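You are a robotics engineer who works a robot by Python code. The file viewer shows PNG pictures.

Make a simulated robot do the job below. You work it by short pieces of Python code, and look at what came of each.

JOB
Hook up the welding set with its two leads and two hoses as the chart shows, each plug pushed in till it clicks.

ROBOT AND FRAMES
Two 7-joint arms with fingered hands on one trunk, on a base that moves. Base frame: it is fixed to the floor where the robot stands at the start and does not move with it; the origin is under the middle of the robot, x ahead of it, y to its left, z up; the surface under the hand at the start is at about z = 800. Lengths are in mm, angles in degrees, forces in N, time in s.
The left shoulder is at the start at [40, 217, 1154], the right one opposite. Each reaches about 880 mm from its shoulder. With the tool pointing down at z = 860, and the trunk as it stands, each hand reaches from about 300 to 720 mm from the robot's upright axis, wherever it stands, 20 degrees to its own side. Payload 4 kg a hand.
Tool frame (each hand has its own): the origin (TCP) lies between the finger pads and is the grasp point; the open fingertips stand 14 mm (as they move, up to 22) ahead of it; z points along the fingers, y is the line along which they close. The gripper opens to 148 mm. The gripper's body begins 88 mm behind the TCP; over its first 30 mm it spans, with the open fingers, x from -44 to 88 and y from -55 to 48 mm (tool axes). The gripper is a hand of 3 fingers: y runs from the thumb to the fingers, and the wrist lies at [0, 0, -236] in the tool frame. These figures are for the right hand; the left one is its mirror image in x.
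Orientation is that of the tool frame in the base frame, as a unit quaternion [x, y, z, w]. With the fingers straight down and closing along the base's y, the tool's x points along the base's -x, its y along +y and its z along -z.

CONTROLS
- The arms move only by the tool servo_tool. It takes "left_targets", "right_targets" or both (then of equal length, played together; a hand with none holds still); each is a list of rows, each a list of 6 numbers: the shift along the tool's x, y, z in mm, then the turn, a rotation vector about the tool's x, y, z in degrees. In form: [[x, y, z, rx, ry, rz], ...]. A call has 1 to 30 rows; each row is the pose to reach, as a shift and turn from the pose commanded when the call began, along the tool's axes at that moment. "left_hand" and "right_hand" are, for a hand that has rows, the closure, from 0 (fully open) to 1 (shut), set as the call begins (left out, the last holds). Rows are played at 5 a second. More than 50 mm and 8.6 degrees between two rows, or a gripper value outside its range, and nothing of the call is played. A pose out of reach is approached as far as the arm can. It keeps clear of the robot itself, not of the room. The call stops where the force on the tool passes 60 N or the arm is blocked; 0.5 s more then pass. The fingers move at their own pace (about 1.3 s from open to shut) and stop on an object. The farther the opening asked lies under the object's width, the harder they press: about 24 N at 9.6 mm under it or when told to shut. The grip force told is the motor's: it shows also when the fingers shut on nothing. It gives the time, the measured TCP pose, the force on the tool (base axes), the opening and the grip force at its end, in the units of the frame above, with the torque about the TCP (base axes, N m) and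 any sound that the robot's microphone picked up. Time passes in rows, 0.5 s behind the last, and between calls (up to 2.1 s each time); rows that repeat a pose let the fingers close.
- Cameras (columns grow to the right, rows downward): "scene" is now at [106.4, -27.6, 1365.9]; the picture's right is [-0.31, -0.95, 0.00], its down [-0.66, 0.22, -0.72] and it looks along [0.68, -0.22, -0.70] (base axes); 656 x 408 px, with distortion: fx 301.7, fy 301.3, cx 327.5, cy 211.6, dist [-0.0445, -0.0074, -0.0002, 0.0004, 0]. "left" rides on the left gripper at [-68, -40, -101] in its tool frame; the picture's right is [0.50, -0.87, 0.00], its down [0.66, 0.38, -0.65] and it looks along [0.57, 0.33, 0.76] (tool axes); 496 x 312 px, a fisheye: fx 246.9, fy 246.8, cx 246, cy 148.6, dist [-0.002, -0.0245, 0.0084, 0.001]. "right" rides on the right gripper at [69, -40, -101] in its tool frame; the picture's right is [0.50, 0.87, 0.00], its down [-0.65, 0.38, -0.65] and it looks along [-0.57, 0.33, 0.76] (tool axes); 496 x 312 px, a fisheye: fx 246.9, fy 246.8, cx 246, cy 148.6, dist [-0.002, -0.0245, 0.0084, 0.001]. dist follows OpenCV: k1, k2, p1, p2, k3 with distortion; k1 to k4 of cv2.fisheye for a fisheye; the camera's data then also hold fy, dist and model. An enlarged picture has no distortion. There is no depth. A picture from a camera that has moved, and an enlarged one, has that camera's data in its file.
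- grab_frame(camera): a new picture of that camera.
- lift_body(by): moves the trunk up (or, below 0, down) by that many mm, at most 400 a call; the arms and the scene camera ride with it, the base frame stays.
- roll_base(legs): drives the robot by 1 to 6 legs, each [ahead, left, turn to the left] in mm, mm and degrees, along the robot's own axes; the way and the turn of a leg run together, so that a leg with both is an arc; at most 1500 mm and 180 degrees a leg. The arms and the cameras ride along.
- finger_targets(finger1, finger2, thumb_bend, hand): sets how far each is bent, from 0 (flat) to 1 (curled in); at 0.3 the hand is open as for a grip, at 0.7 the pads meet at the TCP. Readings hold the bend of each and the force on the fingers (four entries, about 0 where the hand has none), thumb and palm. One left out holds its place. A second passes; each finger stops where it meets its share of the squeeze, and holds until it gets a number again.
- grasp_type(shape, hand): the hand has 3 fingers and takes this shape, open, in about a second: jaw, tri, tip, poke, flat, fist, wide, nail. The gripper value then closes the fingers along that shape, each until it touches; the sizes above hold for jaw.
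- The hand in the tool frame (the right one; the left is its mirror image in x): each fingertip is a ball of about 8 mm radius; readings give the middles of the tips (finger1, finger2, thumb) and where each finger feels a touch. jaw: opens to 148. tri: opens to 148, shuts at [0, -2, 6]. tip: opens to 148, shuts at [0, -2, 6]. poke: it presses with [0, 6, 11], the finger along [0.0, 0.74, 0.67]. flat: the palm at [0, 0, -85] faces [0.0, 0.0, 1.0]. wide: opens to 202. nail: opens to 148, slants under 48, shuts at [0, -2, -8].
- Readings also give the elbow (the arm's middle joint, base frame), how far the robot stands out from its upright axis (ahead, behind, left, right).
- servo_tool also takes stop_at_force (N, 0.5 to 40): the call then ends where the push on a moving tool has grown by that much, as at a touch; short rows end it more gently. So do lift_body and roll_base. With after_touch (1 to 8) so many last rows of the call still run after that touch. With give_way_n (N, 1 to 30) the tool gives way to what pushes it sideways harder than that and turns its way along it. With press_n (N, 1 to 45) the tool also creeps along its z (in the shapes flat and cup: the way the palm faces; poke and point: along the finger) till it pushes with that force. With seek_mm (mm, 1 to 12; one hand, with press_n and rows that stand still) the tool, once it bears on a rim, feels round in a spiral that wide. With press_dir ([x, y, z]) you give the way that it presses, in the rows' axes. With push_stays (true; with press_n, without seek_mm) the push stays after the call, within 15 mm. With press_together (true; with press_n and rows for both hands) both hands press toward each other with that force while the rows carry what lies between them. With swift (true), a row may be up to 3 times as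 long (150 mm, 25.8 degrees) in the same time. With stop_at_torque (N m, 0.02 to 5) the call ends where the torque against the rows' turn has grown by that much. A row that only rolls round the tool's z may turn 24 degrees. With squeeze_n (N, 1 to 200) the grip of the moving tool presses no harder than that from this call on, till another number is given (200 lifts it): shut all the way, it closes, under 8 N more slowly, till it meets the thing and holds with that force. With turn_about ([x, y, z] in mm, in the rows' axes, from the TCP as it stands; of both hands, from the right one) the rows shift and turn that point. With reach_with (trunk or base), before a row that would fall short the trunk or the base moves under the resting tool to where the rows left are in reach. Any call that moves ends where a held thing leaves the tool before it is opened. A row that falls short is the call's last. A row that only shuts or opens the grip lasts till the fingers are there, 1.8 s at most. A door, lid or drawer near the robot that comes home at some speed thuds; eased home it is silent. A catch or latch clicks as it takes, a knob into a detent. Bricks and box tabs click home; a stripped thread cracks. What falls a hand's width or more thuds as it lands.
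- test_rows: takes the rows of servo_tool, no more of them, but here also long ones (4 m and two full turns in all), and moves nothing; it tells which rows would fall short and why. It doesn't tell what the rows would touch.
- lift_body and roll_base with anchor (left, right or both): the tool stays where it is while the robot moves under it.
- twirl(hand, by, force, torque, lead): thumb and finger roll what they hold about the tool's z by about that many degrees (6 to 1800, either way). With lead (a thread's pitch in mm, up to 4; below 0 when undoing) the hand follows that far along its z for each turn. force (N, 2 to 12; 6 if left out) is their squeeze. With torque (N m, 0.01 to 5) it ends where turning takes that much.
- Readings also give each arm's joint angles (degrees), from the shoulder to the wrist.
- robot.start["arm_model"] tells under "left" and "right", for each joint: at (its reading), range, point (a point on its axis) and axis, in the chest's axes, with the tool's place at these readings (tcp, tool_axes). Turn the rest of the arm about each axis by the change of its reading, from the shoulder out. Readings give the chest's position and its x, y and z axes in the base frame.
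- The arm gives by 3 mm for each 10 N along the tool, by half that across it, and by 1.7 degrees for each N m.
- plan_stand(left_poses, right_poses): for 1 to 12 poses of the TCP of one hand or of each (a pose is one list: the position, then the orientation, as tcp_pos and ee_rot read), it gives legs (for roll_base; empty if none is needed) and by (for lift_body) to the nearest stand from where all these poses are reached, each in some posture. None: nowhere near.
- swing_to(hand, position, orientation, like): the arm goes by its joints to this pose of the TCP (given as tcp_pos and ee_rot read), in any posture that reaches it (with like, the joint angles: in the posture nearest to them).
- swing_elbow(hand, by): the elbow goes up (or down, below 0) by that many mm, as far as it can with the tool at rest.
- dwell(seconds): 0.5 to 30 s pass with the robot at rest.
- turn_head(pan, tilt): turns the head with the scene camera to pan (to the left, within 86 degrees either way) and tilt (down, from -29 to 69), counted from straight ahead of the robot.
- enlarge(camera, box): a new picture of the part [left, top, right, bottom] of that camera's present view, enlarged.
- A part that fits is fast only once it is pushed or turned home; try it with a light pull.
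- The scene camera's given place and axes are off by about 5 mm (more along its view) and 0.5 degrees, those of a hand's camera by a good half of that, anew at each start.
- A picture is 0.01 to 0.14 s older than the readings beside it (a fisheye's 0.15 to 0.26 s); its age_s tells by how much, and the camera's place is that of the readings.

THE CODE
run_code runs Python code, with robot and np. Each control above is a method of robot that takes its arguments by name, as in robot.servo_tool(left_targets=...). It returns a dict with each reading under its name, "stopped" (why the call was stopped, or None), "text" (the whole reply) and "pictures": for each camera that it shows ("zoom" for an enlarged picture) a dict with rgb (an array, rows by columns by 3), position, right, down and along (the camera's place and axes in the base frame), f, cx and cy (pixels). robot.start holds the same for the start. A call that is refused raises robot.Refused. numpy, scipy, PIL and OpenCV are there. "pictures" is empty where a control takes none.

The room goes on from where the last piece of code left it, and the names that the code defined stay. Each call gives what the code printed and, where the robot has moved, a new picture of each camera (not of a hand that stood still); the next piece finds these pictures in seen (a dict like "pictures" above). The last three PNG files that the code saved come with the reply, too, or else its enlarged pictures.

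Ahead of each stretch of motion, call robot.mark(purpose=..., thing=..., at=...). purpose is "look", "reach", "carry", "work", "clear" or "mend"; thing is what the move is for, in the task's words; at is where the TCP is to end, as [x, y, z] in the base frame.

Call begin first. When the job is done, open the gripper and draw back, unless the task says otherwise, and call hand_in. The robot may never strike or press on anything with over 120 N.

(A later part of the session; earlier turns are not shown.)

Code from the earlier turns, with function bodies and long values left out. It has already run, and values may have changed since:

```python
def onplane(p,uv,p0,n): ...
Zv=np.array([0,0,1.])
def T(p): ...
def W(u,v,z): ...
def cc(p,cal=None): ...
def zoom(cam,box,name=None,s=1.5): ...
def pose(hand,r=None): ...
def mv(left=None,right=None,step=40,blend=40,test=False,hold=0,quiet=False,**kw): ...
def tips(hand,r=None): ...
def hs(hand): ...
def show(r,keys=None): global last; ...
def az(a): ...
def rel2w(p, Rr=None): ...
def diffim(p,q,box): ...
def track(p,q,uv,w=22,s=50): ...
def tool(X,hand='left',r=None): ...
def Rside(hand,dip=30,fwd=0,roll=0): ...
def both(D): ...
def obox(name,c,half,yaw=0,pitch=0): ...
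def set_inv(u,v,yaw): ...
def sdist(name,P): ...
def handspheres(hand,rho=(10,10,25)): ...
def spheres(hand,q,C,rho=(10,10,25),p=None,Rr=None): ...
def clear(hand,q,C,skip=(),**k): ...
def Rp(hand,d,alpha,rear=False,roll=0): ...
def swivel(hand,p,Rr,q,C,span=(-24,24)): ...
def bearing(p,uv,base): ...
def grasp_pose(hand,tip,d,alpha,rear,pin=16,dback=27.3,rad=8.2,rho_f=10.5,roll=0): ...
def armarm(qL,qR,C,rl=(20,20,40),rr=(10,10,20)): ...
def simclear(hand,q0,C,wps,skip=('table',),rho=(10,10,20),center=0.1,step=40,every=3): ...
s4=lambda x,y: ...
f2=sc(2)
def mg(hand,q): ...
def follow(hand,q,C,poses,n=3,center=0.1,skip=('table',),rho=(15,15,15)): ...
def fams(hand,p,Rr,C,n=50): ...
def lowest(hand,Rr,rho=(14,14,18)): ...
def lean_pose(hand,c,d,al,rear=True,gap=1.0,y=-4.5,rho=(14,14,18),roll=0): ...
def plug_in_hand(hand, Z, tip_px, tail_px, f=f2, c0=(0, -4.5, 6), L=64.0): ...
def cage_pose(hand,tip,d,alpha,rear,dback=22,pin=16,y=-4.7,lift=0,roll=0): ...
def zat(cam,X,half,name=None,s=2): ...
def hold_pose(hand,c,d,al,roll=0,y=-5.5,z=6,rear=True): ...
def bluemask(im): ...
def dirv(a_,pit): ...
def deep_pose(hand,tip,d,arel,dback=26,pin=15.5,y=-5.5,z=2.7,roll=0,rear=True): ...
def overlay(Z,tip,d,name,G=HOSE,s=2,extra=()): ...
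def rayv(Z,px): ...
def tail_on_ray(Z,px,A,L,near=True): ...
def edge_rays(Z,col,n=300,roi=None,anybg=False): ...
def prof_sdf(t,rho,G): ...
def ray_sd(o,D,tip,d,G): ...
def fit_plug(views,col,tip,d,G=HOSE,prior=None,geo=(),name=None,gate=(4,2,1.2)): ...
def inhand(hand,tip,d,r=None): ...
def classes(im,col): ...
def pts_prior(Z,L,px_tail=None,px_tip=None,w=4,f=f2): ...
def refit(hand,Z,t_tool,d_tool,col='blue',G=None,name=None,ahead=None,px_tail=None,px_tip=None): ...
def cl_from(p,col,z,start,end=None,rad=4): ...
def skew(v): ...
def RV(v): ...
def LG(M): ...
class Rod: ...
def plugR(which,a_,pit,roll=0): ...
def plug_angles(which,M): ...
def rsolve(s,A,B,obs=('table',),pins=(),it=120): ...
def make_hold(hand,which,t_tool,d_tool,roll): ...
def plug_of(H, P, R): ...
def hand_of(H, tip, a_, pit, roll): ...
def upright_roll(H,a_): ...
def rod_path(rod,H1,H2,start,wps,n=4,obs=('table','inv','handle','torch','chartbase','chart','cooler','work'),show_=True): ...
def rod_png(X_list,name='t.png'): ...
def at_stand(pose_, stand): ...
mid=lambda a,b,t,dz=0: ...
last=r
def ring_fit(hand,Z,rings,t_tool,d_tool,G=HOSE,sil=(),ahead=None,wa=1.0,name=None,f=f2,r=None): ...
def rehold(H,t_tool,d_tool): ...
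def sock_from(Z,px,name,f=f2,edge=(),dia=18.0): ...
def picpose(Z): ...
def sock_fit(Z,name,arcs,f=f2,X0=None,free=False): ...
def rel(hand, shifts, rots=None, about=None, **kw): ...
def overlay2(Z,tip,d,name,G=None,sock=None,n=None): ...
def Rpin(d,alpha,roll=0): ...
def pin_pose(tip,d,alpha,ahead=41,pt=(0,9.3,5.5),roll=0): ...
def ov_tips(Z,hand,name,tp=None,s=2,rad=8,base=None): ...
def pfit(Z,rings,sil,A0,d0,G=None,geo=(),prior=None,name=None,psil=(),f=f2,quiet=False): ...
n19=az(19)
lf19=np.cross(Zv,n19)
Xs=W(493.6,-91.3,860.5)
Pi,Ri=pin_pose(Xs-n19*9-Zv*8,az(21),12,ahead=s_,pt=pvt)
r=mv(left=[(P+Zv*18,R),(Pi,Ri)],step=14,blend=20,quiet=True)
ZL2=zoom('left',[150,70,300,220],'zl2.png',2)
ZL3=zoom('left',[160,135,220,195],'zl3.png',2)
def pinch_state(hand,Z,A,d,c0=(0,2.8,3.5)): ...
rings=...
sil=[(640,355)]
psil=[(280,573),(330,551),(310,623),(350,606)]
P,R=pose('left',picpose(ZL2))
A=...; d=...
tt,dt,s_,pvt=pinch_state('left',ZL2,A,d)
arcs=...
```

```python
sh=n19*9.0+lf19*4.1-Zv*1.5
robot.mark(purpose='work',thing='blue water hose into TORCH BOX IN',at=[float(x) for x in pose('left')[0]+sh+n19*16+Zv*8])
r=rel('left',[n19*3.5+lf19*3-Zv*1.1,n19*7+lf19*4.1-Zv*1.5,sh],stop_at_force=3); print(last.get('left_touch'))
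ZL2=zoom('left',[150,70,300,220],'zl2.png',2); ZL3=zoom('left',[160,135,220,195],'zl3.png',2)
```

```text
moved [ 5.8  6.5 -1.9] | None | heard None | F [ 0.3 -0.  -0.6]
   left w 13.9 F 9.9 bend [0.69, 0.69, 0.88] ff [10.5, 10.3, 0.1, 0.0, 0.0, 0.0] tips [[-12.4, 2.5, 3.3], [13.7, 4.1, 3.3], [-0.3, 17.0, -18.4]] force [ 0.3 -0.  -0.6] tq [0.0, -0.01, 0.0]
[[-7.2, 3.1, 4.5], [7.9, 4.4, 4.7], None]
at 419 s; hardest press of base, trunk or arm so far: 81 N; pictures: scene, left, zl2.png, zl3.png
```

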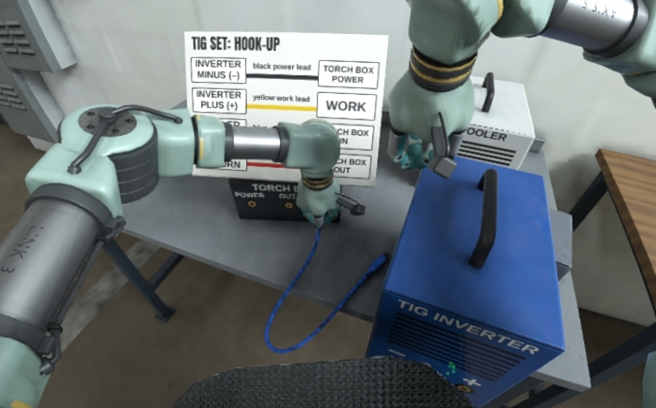

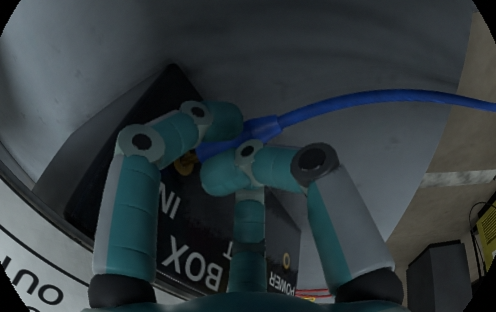

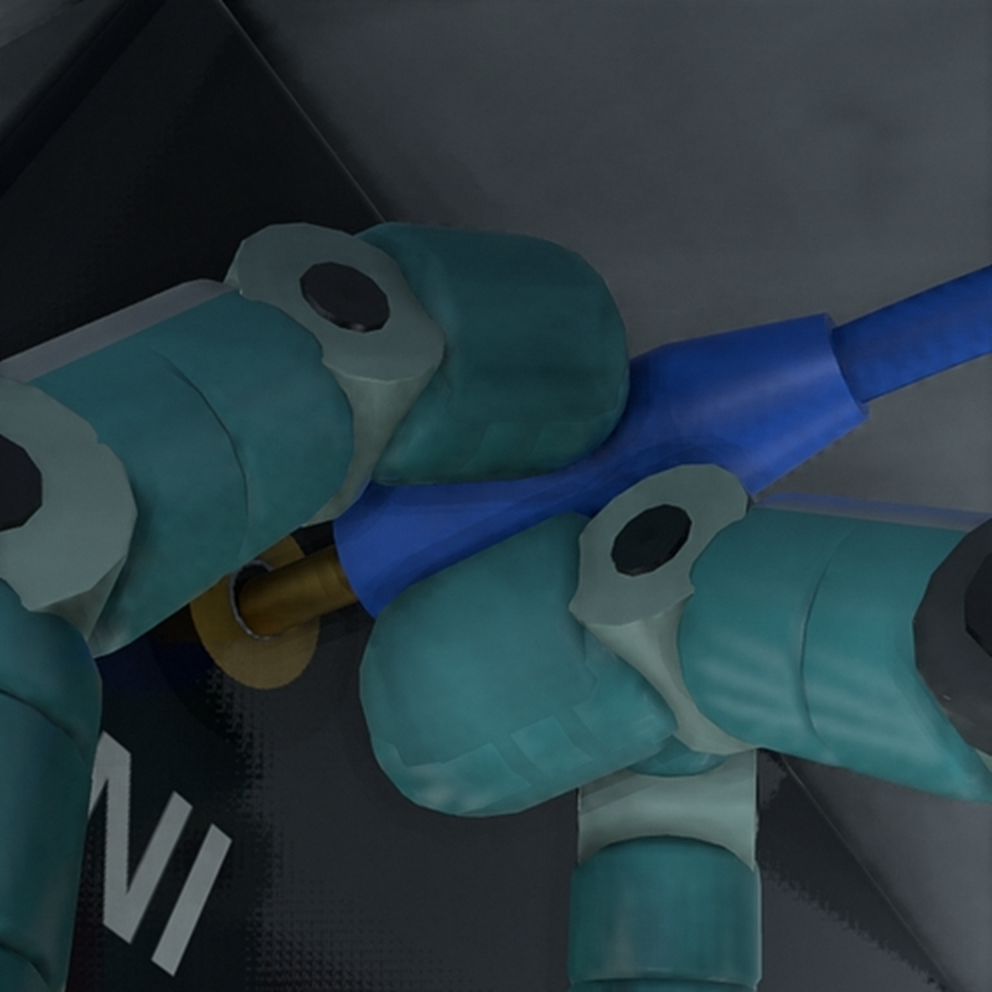

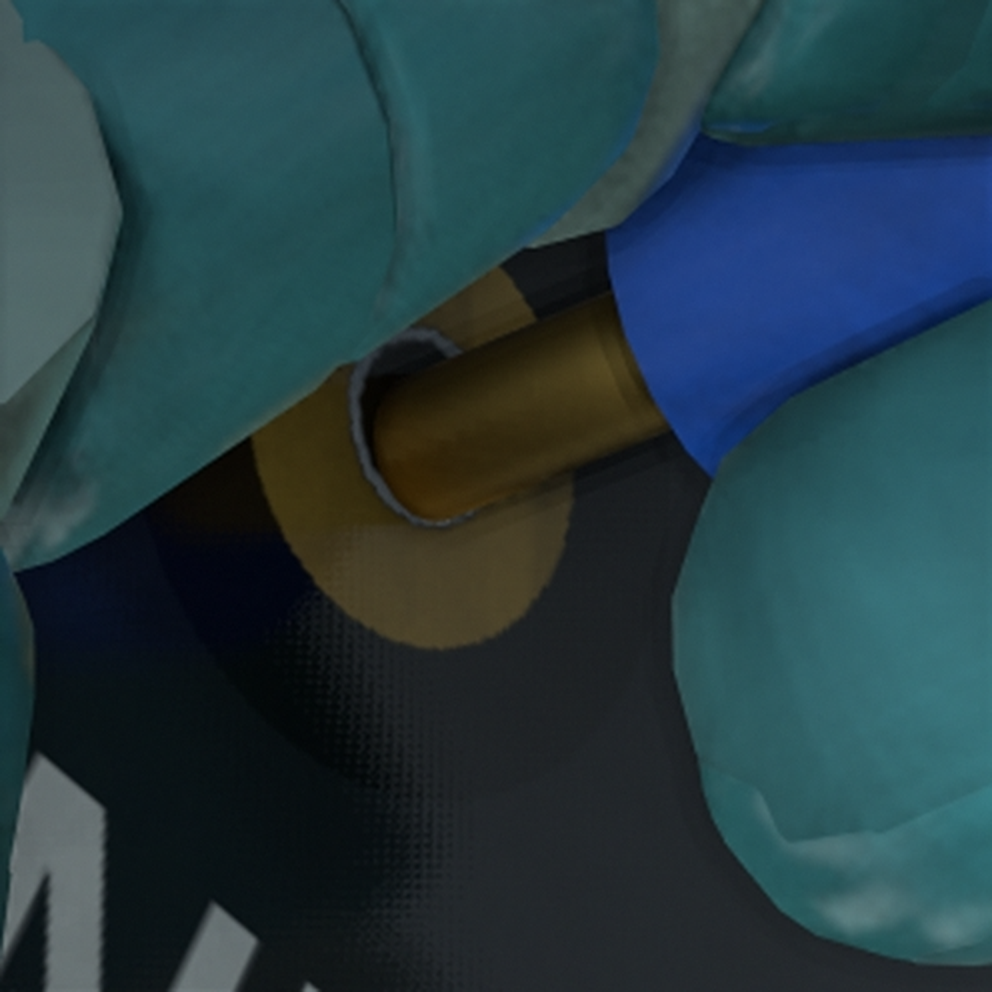

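```python
rings={'tail':[(826,313),(825,345),(836,378),(853,405),(866,417)],'face':[(333,522),(338,555),(352,588),(374,616)],'cone':[(668,341)],'tip':[(239,596),(246,622),(264,637)]}
sil=[(640,355)]; psil=[(280,568),(325,549),(310,620),(350,604)]
P,R=pose('left',picpose(ZL2))
A,d,g=pfit(ZL2,rings,sil,P+R.apply(tt),R.apply(dt),psil=psil,prior=lambda A_,d_:[0.3*(R.inv().apply(A_-d_*40.8-P)[0]-0.8)])
tt,dt,s_,pvt=pinch_state('left',ZL2,A,d)
arcs={18:[(251,435),(270,510),(310,580),(370,632),(440,650),(505,628),(550,575),(572,500),(573,472),(535,318),(502,266)],8.4:[(349,400),(358,460),(385,505),(435,528),(362,358),(415,326),(455,345)]}
for free in (False,True):
    Xq=sock_fit(ZL3,'IN',arcs,X0=Xs,free=free); e=A-Xq; print('tip-sock: along %.1f left %.1f up %.1f'%(e@n19,e@lf19,e[2]))
print(T(P),T(pose('left')[0]))
```

```text
pfit rms 0.15 tip [493.2 -92.3 862.9] az 17.8 pitch 12.4 {}
  in hand: tip [-1.  43.4  3.6] a_rel -0.6 yaw -2.8 ahead 40.6 pivot [1.  2.9 3.9]
socket [493.8 -91.7 860.8] rms 0.16
tip-sock: along -0.8 left -0.4 up 2.1
socket [494.  -91.4 860.6] rms 0.16
tip-sock: along -1.1 left -0.6 up 2.3
[ 452.4 -106.6  857.4] [ 450.4 -107.2  856.6]
at 419 s; hardest press of base, trunk or arm so far: 81 N; pictures: none, as the robot has not moved
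```

```python
S=[n19*a+Zv*b+lf19*c for a,b,c in [(0.2,-1.7,.3),(1.5,-2.0,.3),(3.6,-1.7,.3),(4.5,0.3,.1),(5.6,2.3,0),(7.2,4.3,-.2),(9.2,6.0,-.4),(11.5,6.7,-.4)]]
r=rel('left',S,stop_at_force=7.0); print(last.get('left_touch'))
ZL2=zoom('left',[150,70,300,220],'zl2.png',2)
```

```text
moved [7.  3.3 4.1] | stopped in row 8 (left hand): the force on the tool changed by as much as was asked; the commanded pose now lies on the row's line, as far along as the tool got | heard None | F [ 0.9 -0.  -0.7]
   left w 13.7 F 11.2 bend [0.7, 0.69, 0.86] ff [11.3, 10.6, 0.1, 0.0, 0.0, 0.0] tips [[-13.0, 0.8, 1.6], [12.6, 2.6, 2.6], [-0.3, 17.0, -18.4]] force [ 0.9 -0.  -0.7] tq [-0.04, 0.0, 0.0]
[[-7.6, 0.8, 3.5], [8.0, 2.2, 4.1], None]
at 421 s; hardest press of base, trunk or arm so far: 81 N; pictures: scene, left, zl2.png
```

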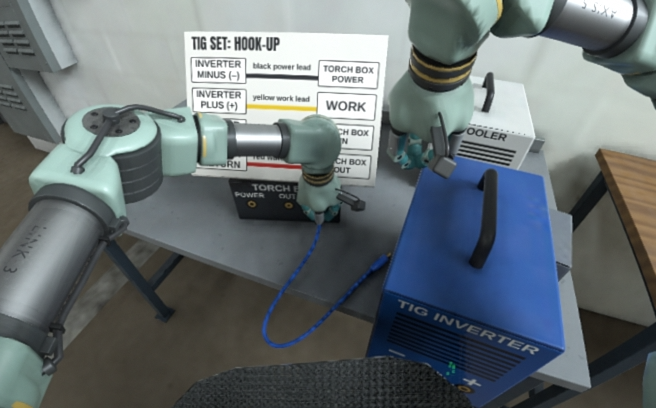

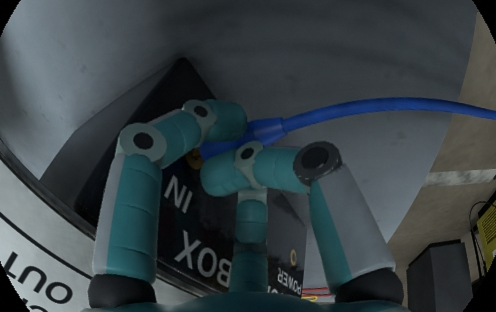

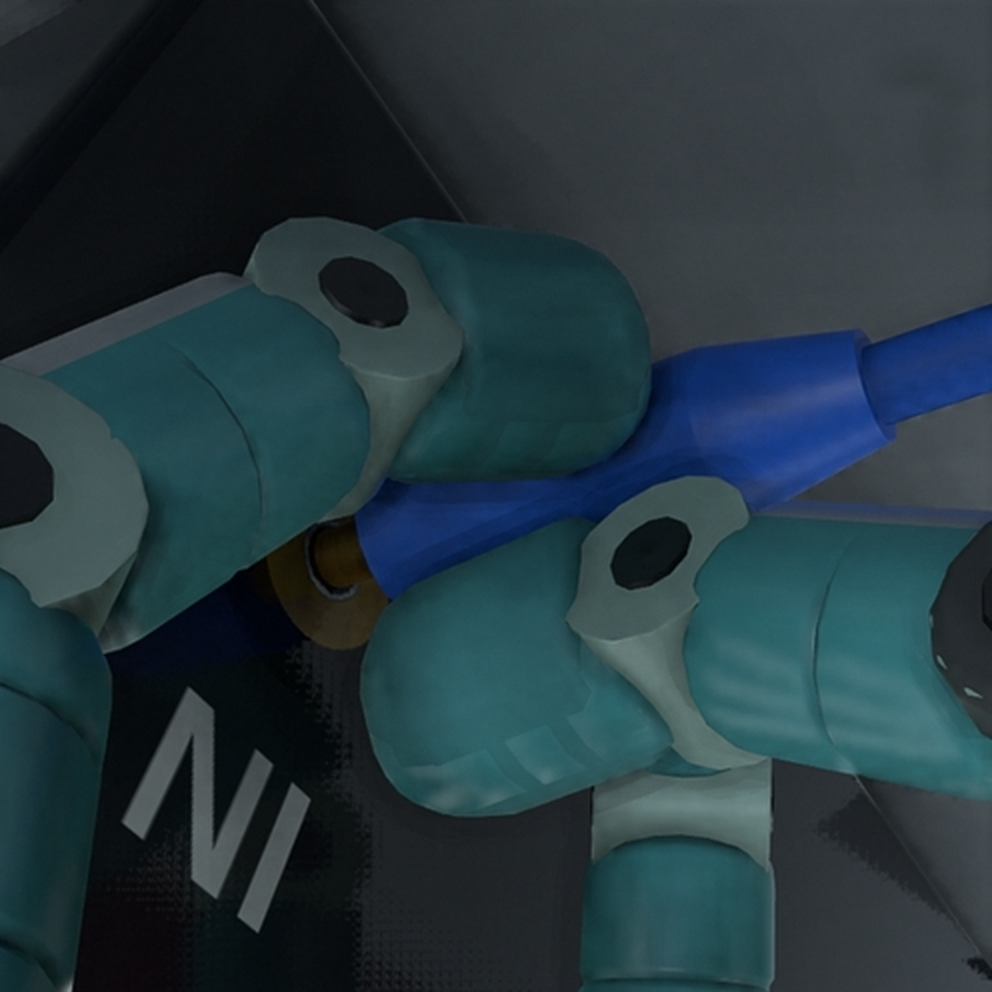

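```python
rings={'tail':[(858,330),(854,360),(863,395),(878,425),(892,437)],'face':[(356,515),(359,545),(370,575),(388,598)],'cone':[(699,348)]}
sil=[(665,360)]; psil=[(330,529),(352,523),(350,584),(368,579)]
P,R=pose('left',picpose(ZL2))
A,d,g=pfit(ZL2,rings,sil,P+R.apply(tt),dirv(19,4),psil=psil,name='o.png',prior=lambda A_,d_:[0.3*(R.inv().apply(A_-d_*40.8-P)[0]-0.5)])
tt,dt,s_,pvt=pinch_state('left',ZL2,A,d,c0=(0,1.6,3))
arcs={18:[(268,560),(276,595),(298,630),(330,648),(358,648),(385,610)],8.4:[(303,555),(312,582),(335,600),(356,592),(310,528)]}
for free in (False,True):
    Xq=sock_fit(ZL2,'IN',arcs,X0=Xs,free=free); e=A-Xq; print('tip-sock: along %.1f left %.1f up %.1f'%(e@n19,e@lf19,e[2]))
print(T(P),T(pose('left')[0])); print(last['text'][-600:])
```

```text
pfit rms 0.14 tip [496.4 -90.6 862.9] az 17.0 pitch 5.9 {}
  in hand: tip [-1.4 40.9  6.8] a_rel 5.7 yaw -3.8 ahead 39.5 pivot [1.2 1.7 2.9]
socket [492.6 -88.6 858.9] rms 0.19
tip-sock: along 2.9 left -3.1 up 4.0
socket [491.4 -90.5 860.5] rms 0.17
tip-sock: along 4.7 left -1.7 up 2.4
[ 457.2 -104.   861.4] [ 457.4 -104.   860.7]
1.8, -644.1, 1275.5]
left joints allow a turn about the tool's z of: [260.0, -100.0]
trunk travel left (down, up): [-325.0, 181.0]
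robot x, y, heading: [-180.4, -305.8, 9.8]
stands out: [624.0, 276.0, 285.0, 467.0]
chest position: [-175.9, -306.0, 1154.0]
chest axes: [[0.9864, 0.1645, -0.005], [-0.1645, 0.9864, 0.0009], [0.0051, -0.0001, 1.0]]
head pan, tilt: [-5.0, 45.0]
hardest press of base, trunk or arm so far: 81 N
stops so far: 1
stopped in row 8 (left hand): the force on the tool changed by as much as was asked; the commanded pose now lies on the row's line, as far along as the tool got
at 421 s; hardest press of base, trunk or arm so far: 81 N; pictures: o.png
```

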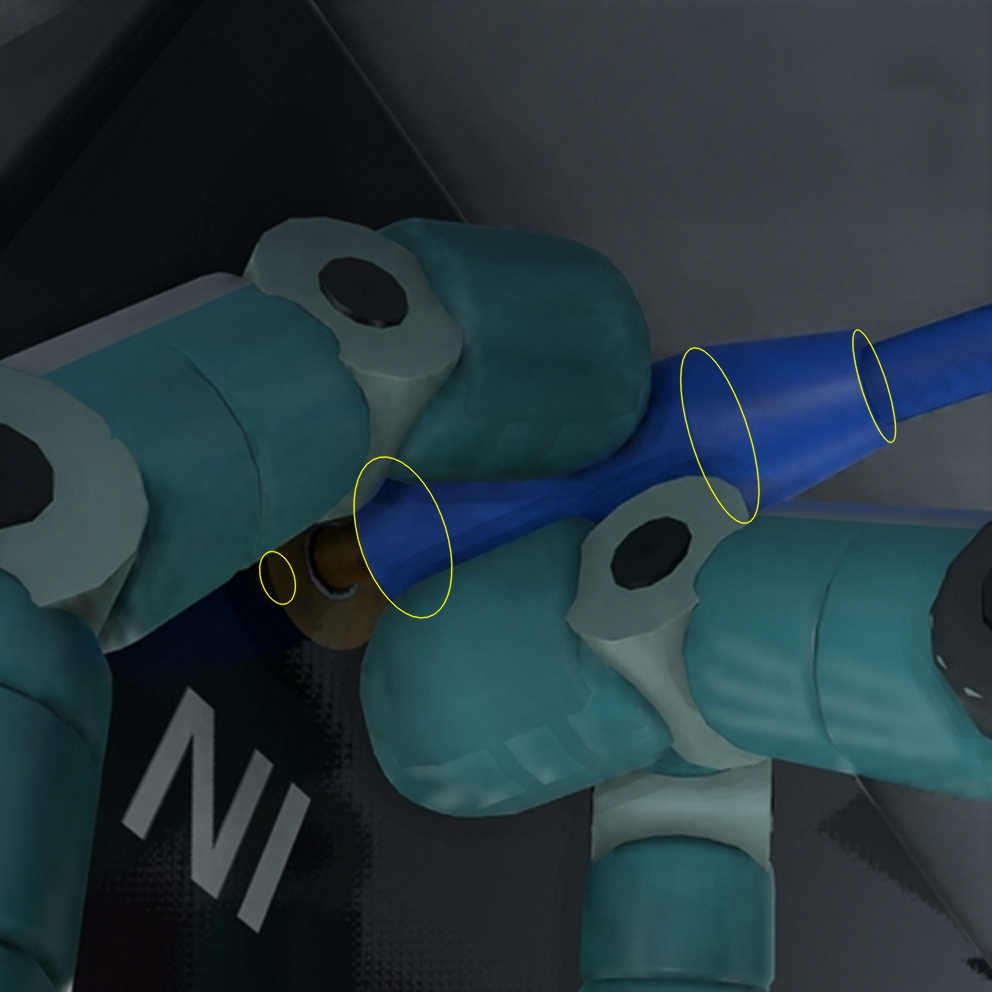

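```python
S=[n19*a+Zv*b+lf19*c for a,b,c in [(0.2,2.0,-.5),(1.0,3.8,-1),(3,4.3,-1.1),(5,4.3,-1.1),(7,4.3,-1.1),(9,4.3,-1.1),(11,4.3,-1.1),(13,4.3,-1.1),(15,4.3,-1.1)]]
r=rel('left',S,stop_at_force=14.0); print(last.get('left_touch')); print([l for l in r['text'].split('\n') if 'heard' in l or 'click' in l or 'sound' in l])
ZL2=zoom('left',[150,70,300,220],'zl2.png',2)
```

```text
moved [12.3  0.4  5. ] | None | heard None | F [-10.3  -2.6  -0.8]
   left w 14.3 F 10.0 bend [0.71, 0.7, 0.88] ff [9.9, 10.6, 0.0, 0.1, 0.0, 0.1] tips [[-11.4, -2.0, 0.5], [13.3, -3.0, 1.0], [-0.3, 17.0, -18.4]] force [-10.3  -2.6  -0.8] tq [0.02, 0.04, 0.03]
[[-5.9, -2.6, 3.2], [8.0, -2.0, 3.1], None]
[]
at 424 s; hardest press of base, trunk or arm so far: 81 N; pictures: scene, left, zl2.png
```

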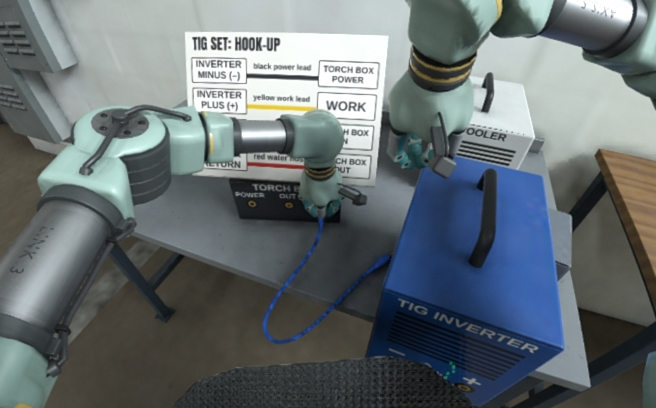

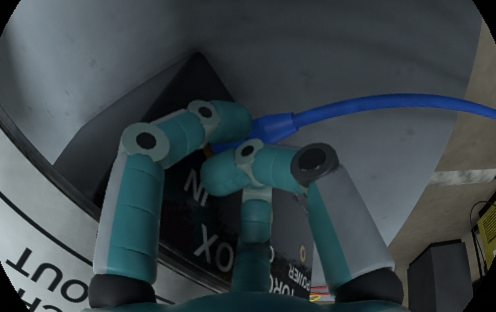

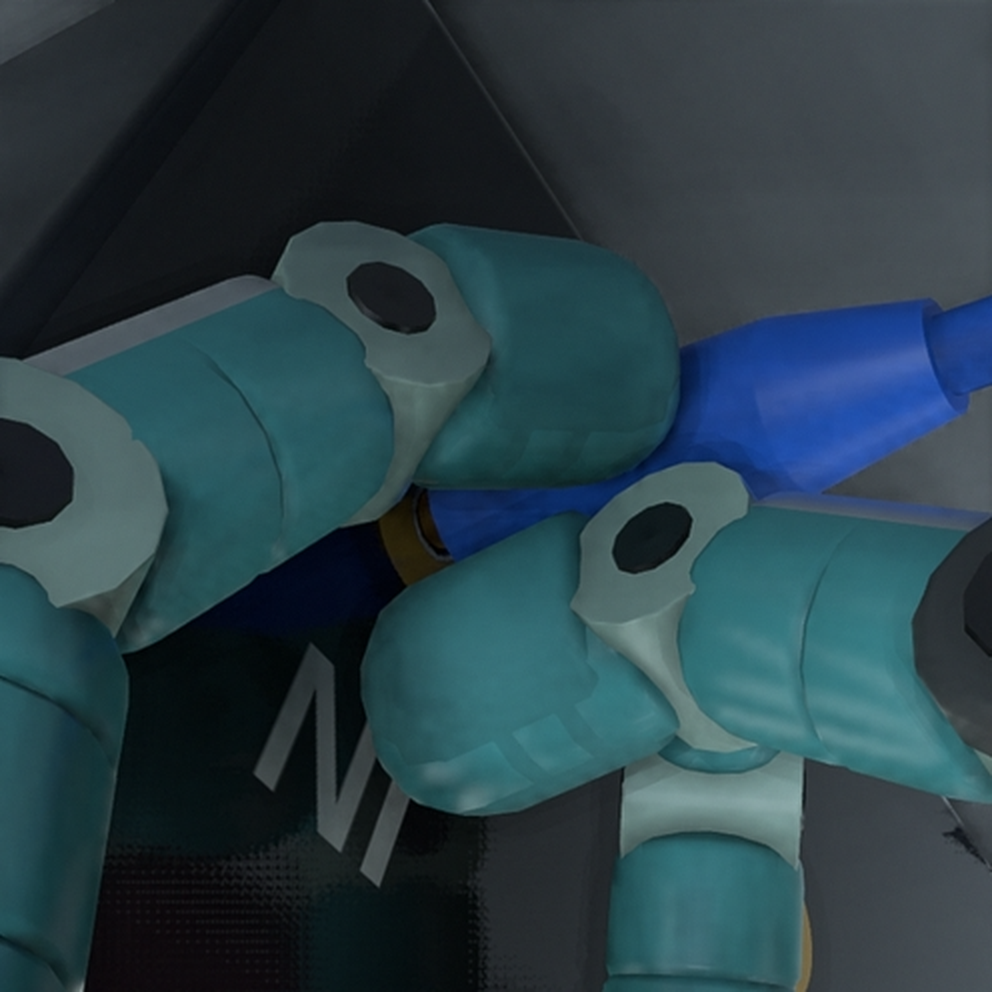

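```python
rings={'tail':[(925,299),(922,330),(931,368),(946,400),(962,413)],'face':[(427,492),(435,525),(455,560)],'cone':[(760,320)]}
sil=[(700,341),(730,330)]; psil=[]
P,R=pose('left',picpose(ZL2))
A,d,g=pfit(ZL2,rings,sil,A+n19*4,dirv(19,1),psil=psil,name='o.png',prior=lambda A_,d_:[0.3*(R.inv().apply(A_-d_*38-P)[0]-1.0),0.3*(R.inv().apply(A_-d_*38-P)[2]-3.0)])
tt,dt,s_,pvt=pinch_state('left',ZL2,A,d,c0=(0,-2.4,2))
arcs={18:[(378,520),(386,555),(405,584)],8.4:[(412,495),(417,530),(440,560)]}
for free in (False,True):
    Xq=sock_fit(ZL2,'IN',arcs,X0=Xs,free=free); e=A-Xq; print('tip-sock: along %.1f left %.1f up %.1f'%(e@n19,e@lf19,e[2]))
nrm=R.apply([-.5,-.866,0])
for nm,px in (('PIP',(18,472)),('DIP',(390,297))):
    for o_ in (8,11,14):
        X=onplane(cc(ZL2),f2(*px),P+nrm*o_,nrm)-nrm*8; print(nm,o_,R.inv().apply(X-P),'to wall',(Xs-X)@n19)
print('thumb to wall',(Xs-tips('left')[2])@n19)
ZS=zoom('scene',[280,170,370,230],'zs.png',2)
ZR=zoom('right',[300,30,390,120],'zr.png',2)
```

```text
pfit rms 0.10 tip [501.1 -88.7 862.2] az 21.5 pitch 0.6 {}
  in hand: tip [ 2.  33.4 10.2] a_rel 11.2 yaw 0.6 ahead 36.7 pivot [ 1.6 -2.6  3.1]
socket [493.3 -90.6 860. ] rms 0.31
tip-sock: along 8.0 left -0.7 up 2.2
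socket [ 484.7 -104.4  872.9] rms 0.12
tip-sock: along 20.6 left 9.6 up -10.7
PIP 8 [-37.8  21.8 -36.6] to wall 11.644635103126634
PIP 11 [-39.   19.1 -39.7] to wall 14.910430890133904
PIP 14 [-40.3  16.3 -42.8] to wall 18.176226677141063
DIP 8 [-22.5  13.   -4.2] to wall 14.134488755639296
DIP 11 [-24.5  10.7  -8.8] to wall 17.282475893612855
DIP 14 [-26.5   8.4 -13.4] to wall 20.43046303158641
thumb to wall 13.679750805493288
at 424 s; hardest press of base, trunk or arm so far: 81 N; pictures: o.png, zs.png, zr.png
```

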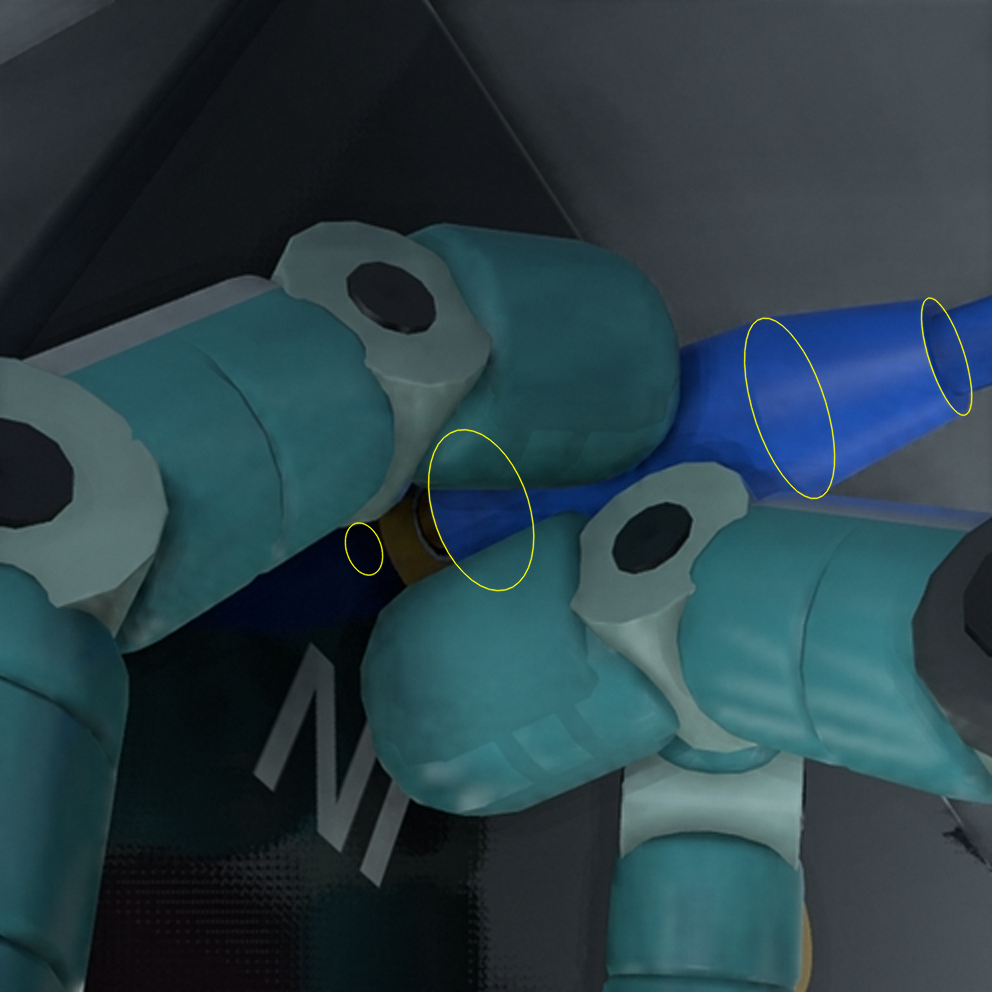

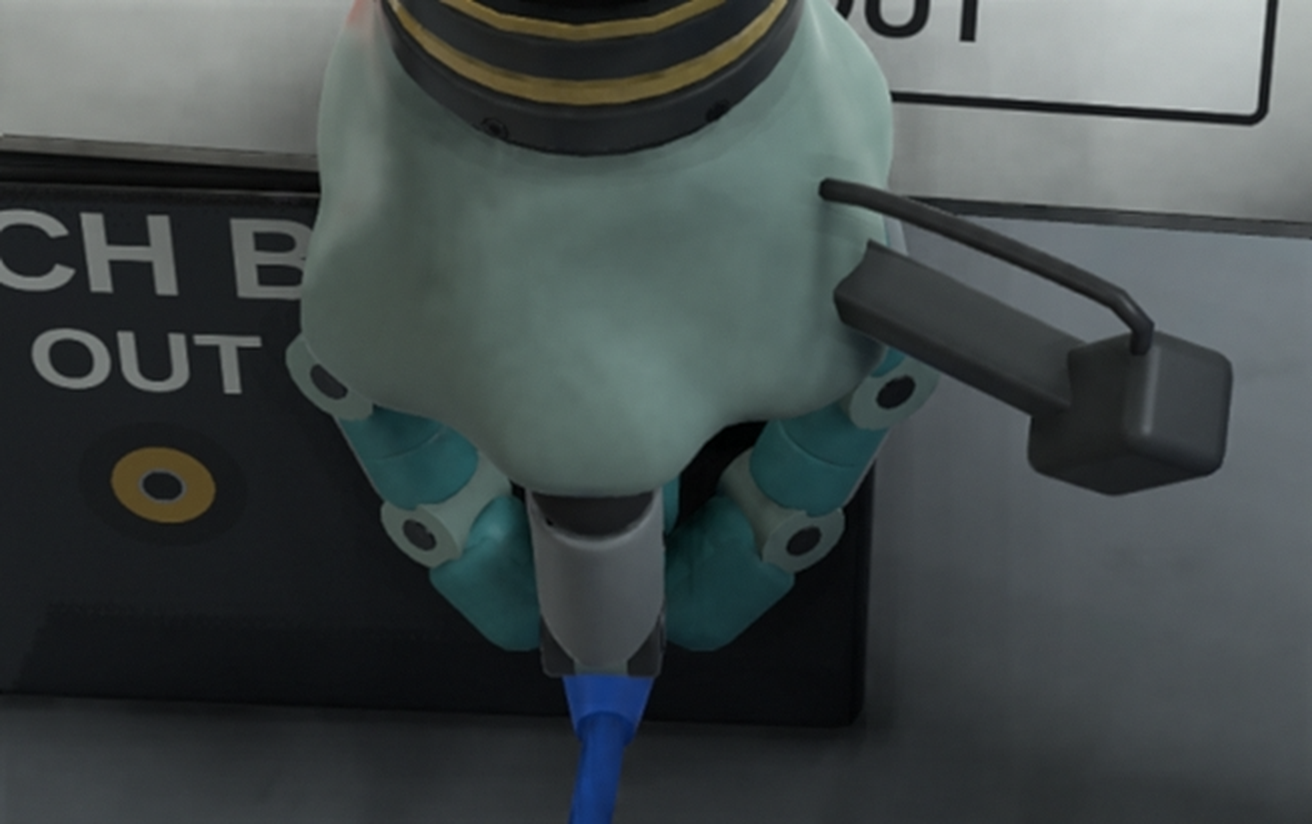

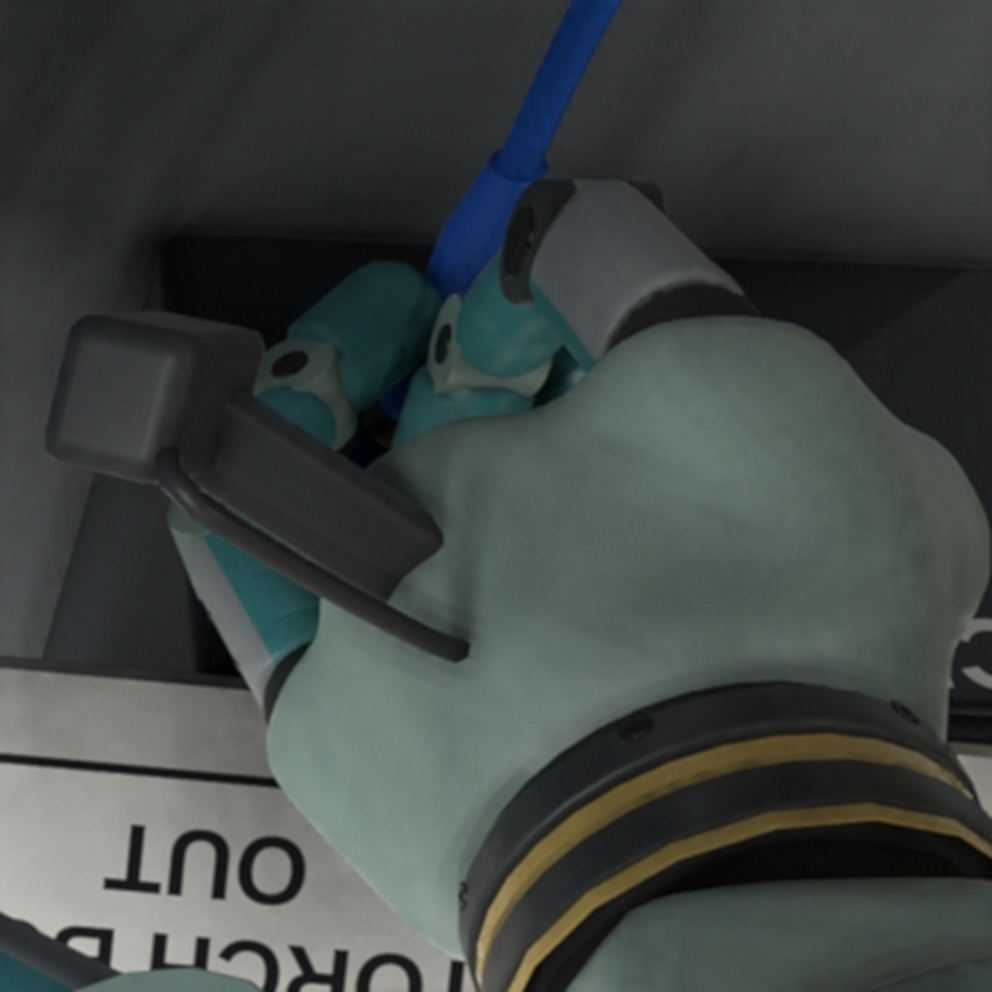

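```python
P,R=pose('left'); pv=P+R.apply([1,-2.5,3])
S=[n19*a+lf19*c for a,c in [(0,0.3),(0,0.6),(0.5,0.8),(2.5,.8),(4.5,.8),(6.5,.8),(8.5,.8),(10.5,.8),(12,.8)]]
RT=[-lf19*a for a in (3.5,7,10,10,10,10,10,10,10)]
r=rel('left',S,rots=RT,about=pv,stop_at_force=12.0); print(last.get('left_touch')); print([l for l in r['text'].split('\n') if 'heard' in l or 'click' in l or 'sound' in l])
ZL2=zoom('left',[150,70,300,220],'zl2.png',2)
```

```text
moved [6.6 3.2 0.2] | None | heard None | F [-12.2  -3.2  -0.7]
   left w 16.6 F 12.8 bend [0.71, 0.71, 0.85] ff [10.8, 12.8, 0.1, 0.0, 1.4, 0.0] tips [[-12.6, -1.5, 0.3], [13.4, -2.8, -0.4], [-0.1, 17.2, -22.3]] force [-12.2  -3.2  -0.7] tq [0.03, 0.06, -0.01]
[[-6.6, -1.6, 7.1], [8.2, -3.2, 5.5], [-4.6, 24.5, -16.3]]
[]
at 426 s; hardest press of base, trunk or arm so far: 81 N; pictures: scene, left, zl2.png
```

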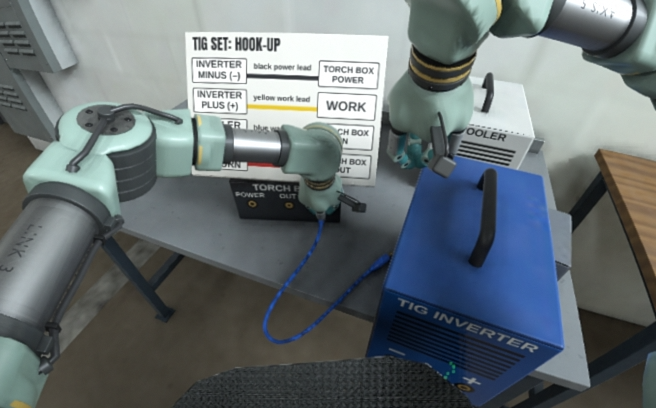

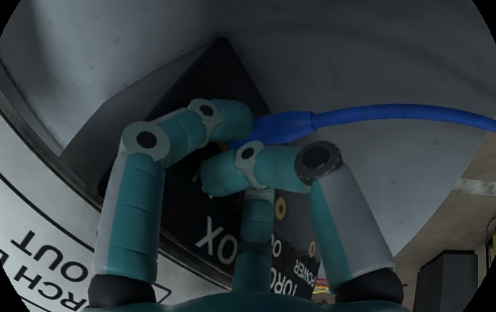

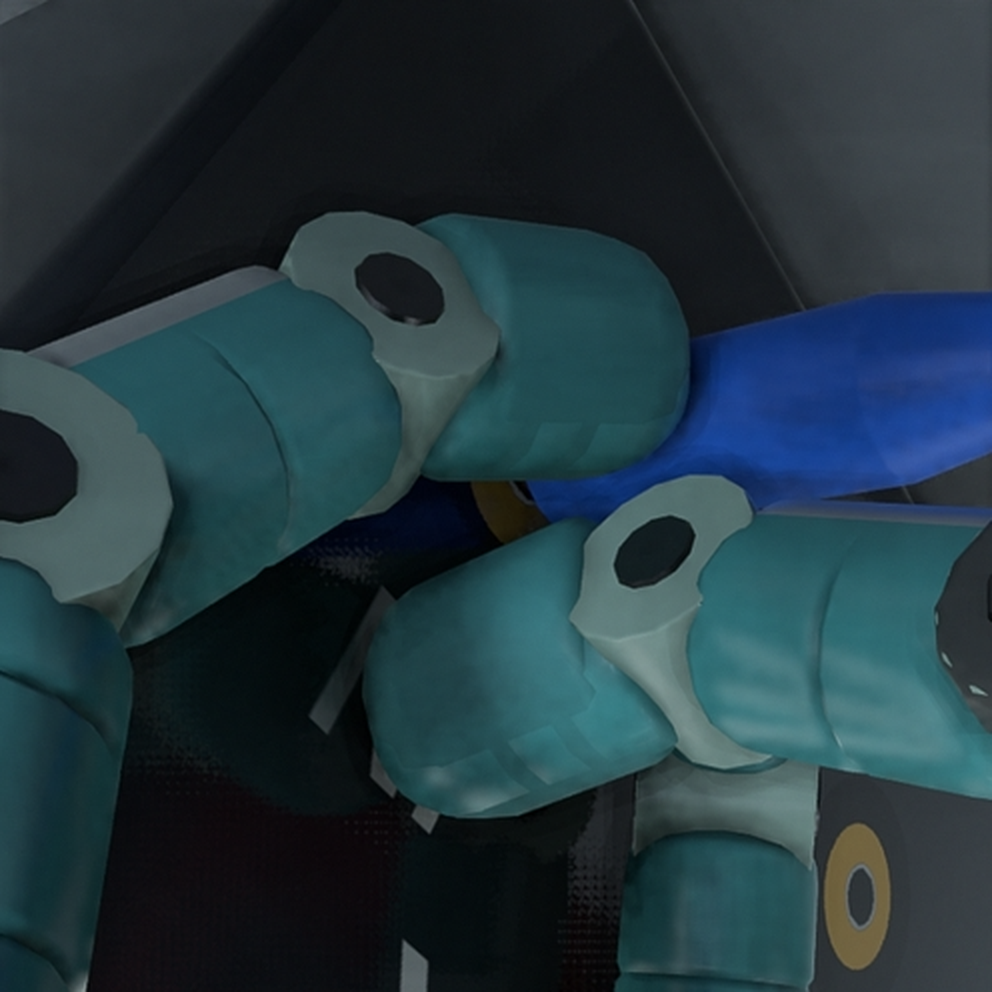

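```python
robot.mark(purpose='work',thing='blue water hose into TORCH BOX IN',at=[float(x) for x in pose('left')[0]-n19*38])
r=rel('left',[-n19*3.5-Zv*0.5,-n19*7-Zv*1.5]); print(last.get('left_touch'))
r=robot.finger_targets(finger1=0.635,finger2=0.635,hand='left'); show(r); hs('left'); print(last.get('left_touch'))
ZL2=zoom('left',[170,70,320,220],'zl2.png',2)
```

```text
moved [-2.4 -1.4  0.8] | None | heard None | F [-3.8 -1.6  1.3]
   left w 17.2 F 11.5 bend [0.7, 0.7, 0.87] ff [10.9, 12.3, 0.1, 0.0, 0.0, 0.0] tips [[-13.0, 0.2, 1.0], [12.8, -0.8, 1.9], [-0.1, 17.9, -23.4]] force [-3.8 -1.6  1.3] tq [0.0, 0.02, -0.02]
[[-7.7, 1.1, 7.0], [8.0, -1.0, 5.9], None]
t 428.4 stopped: None | base [ -80. -346.] 27.3 | L [ 471.6 -100.6  864.7] F [-9.8 -0.7  0.5] | R [ 398.3 -283.3 1113.9] F [ 0.3  0.5 -0.4]
   left w 19.1 F 4.3 bend [0.62, 0.63, 0.87] ff [9.0, 0.1, 0.1, 0.0, 0.1, 0.1] tips [[-20.5, 9.0, 3.9], [22.3, 8.1, 3.1], [-0.1, 17.3, -21.4]] force [-9.8 -0.7  0.5] tq [-0.02, -0.11, -0.27]
[[-35.4, 26.7, -6.9], None, None]
at 428 s; hardest press of base, trunk or arm so far: 81 N; pictures: scene, left, zl2.png
```

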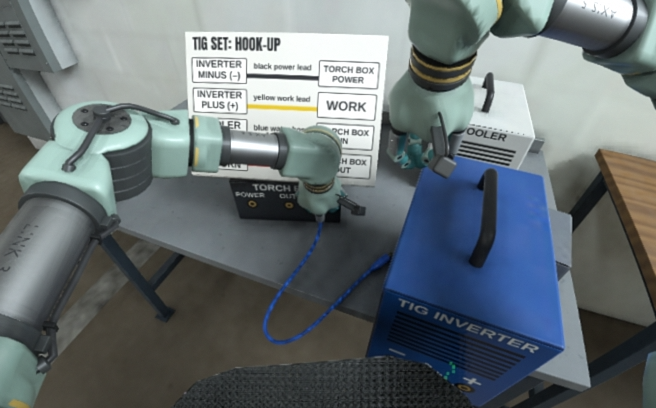

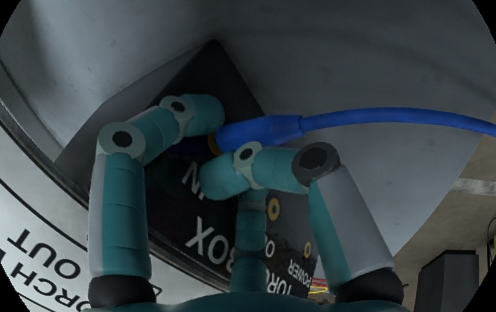

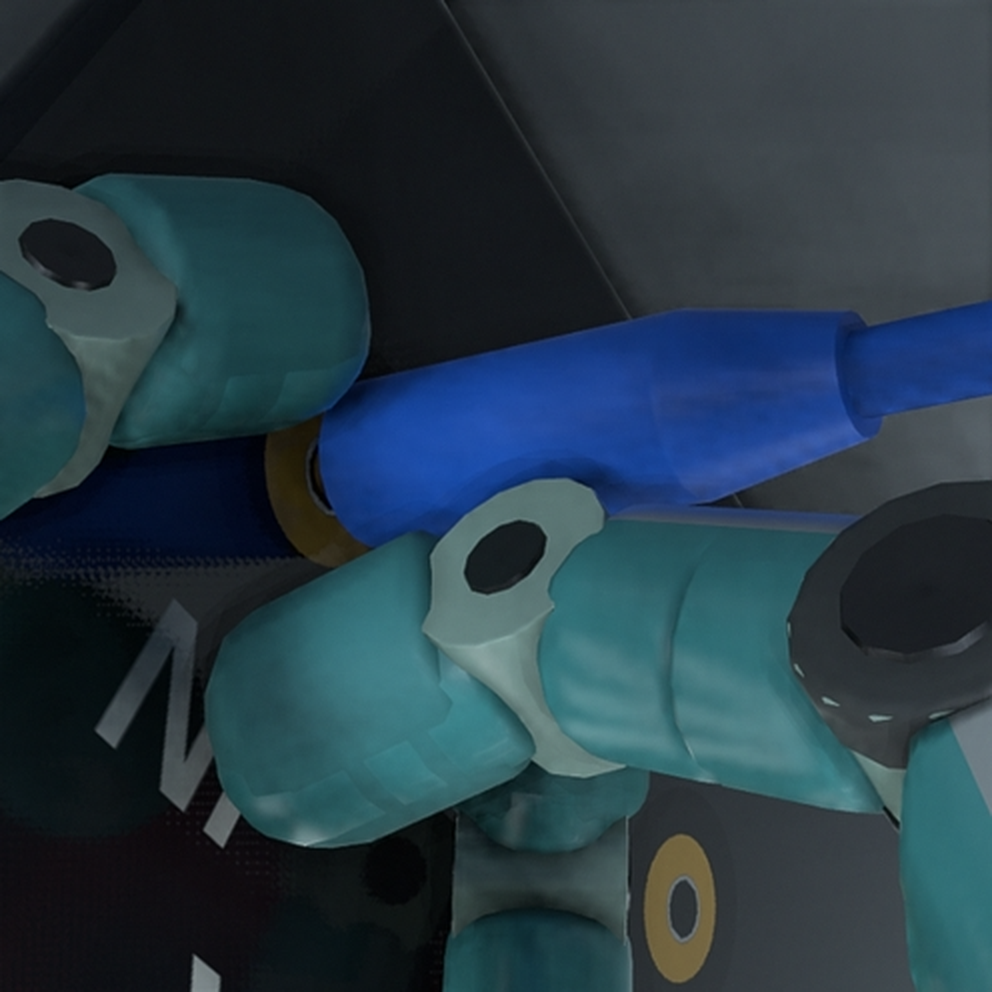

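```python
rings={'tail':[(848,312),(836,340),(838,385),(852,420),(872,436)],'face':[(345,392),(324,420),(320,465),(335,510),(368,545)],'cone':[(680,309),(705,503)]}
sil=[(400,372),(500,350),(620,322)]; psil=[]
P,R=pose('left',picpose(ZL2))
A,d,g=pfit(ZL2,rings,sil,A,dirv(19,2),psil=psil,name='o.png')
tt,dt,s_,pvt=pinch_state('left',ZL2,A,d,c0=(0,8,5))
arcs={18:[(268,435),(266,480),(282,525),(310,558),(335,568)],8.4:[(308,455),(308,480),(322,510)]}
for free in (False,True):
    Xq=sock_fit(ZL2,'IN',arcs,X0=Xs,free=free); e=A-Xq; print('tip-sock: along %.1f left %.1f up %.1f'%(e@n19,e@lf19,e[2]))
print(T(P),T(pose('left')[0]))
```

```text
pfit rms 0.10 tip [501.1 -89.2 862.6] az 18.8 pitch 3.2 {}
  in hand: tip [ 0.3 28.3 14.6] a_rel 19.0 yaw -1.7 ahead 22.3 pivot [1.  7.2 7.4]
socket [493.2 -90.3 860.3] rms 0.25
tip-sock: along 7.9 left -1.6 up 2.3
socket [487.6 -98.1 866.2] rms 0.13
tip-sock: along 15.7 left 4.0 up -3.6
[ 471.6 -100.6  865.4] [ 471.6 -100.6  864.7]
at 428 s; hardest press of base, trunk or arm so far: 81 N; pictures: o.png
```

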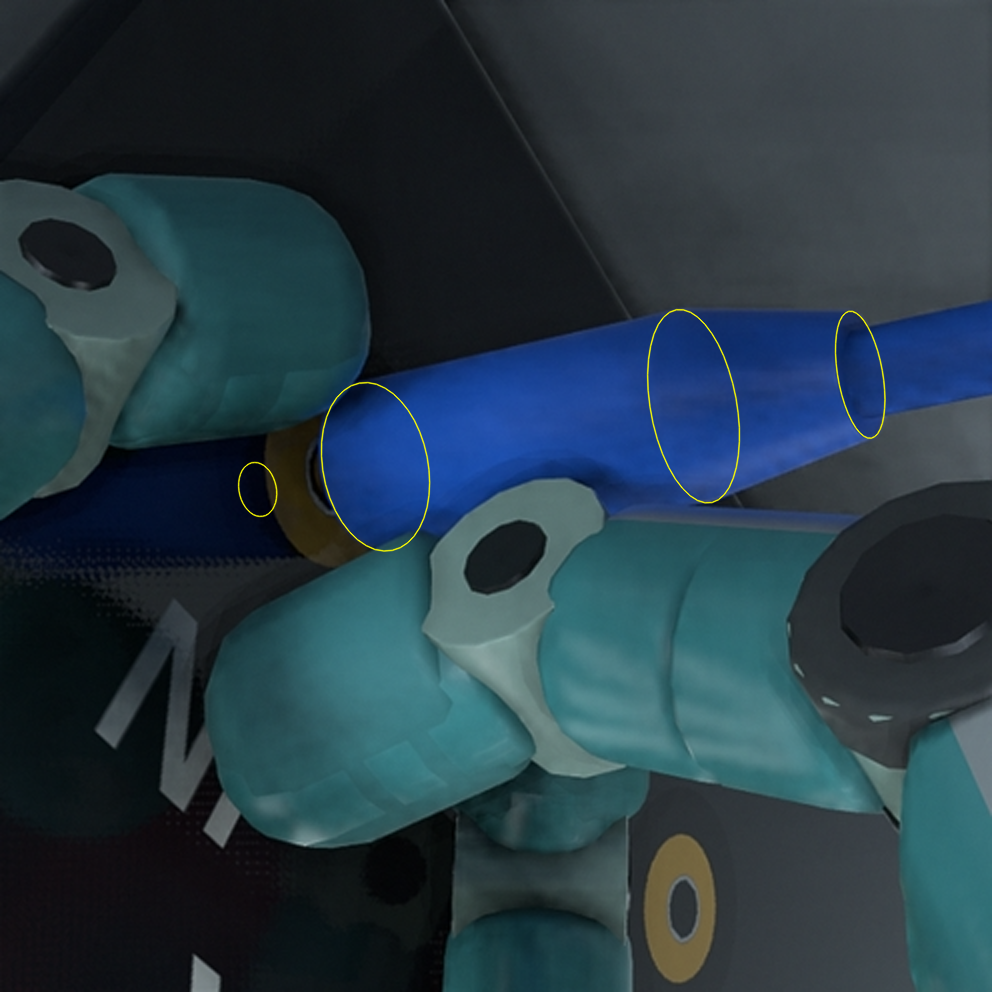

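```python
Pn,Rn=pose('left'); sh=Rn.apply(tt-dt*57.3-np.array([0,6.3,6]))-n19*2.5; print(T(sh))
r=rel('left',[-n19*10-Zv*.3,sh*0.65,sh],squeeze_n=40)
if r['stopped']:
    rem=Pn+sh+n19*2.5-pose('left')[0]; r=rel('left',[rem*.5,rem],squeeze_n=40)
ZL2=zoom('left',[130,70,280,220],'zl2.png',2)
```

```text
[-34.5 -10.7  -2.9]
moved [-31.7 -10.2  -0.1] | None | heard None | F [ 0.6 -0.  -1.1]
   left w 14.5 F 0.1 bend [0.63, 0.63, 0.89] ff [0.1, 0.0, 0.0, 0.1, 0.0, 0.0] tips [[-19.3, 10.4, 5.1], [18.7, 9.4, 6.0], [-0.6, 16.4, -15.4]] force [ 0.6 -0.  -1.1] tq [0.02, -0.04, 0.01]
at 430 s; hardest press of base, trunk or arm so far: 81 N; pictures: scene, left, zl2.png
```

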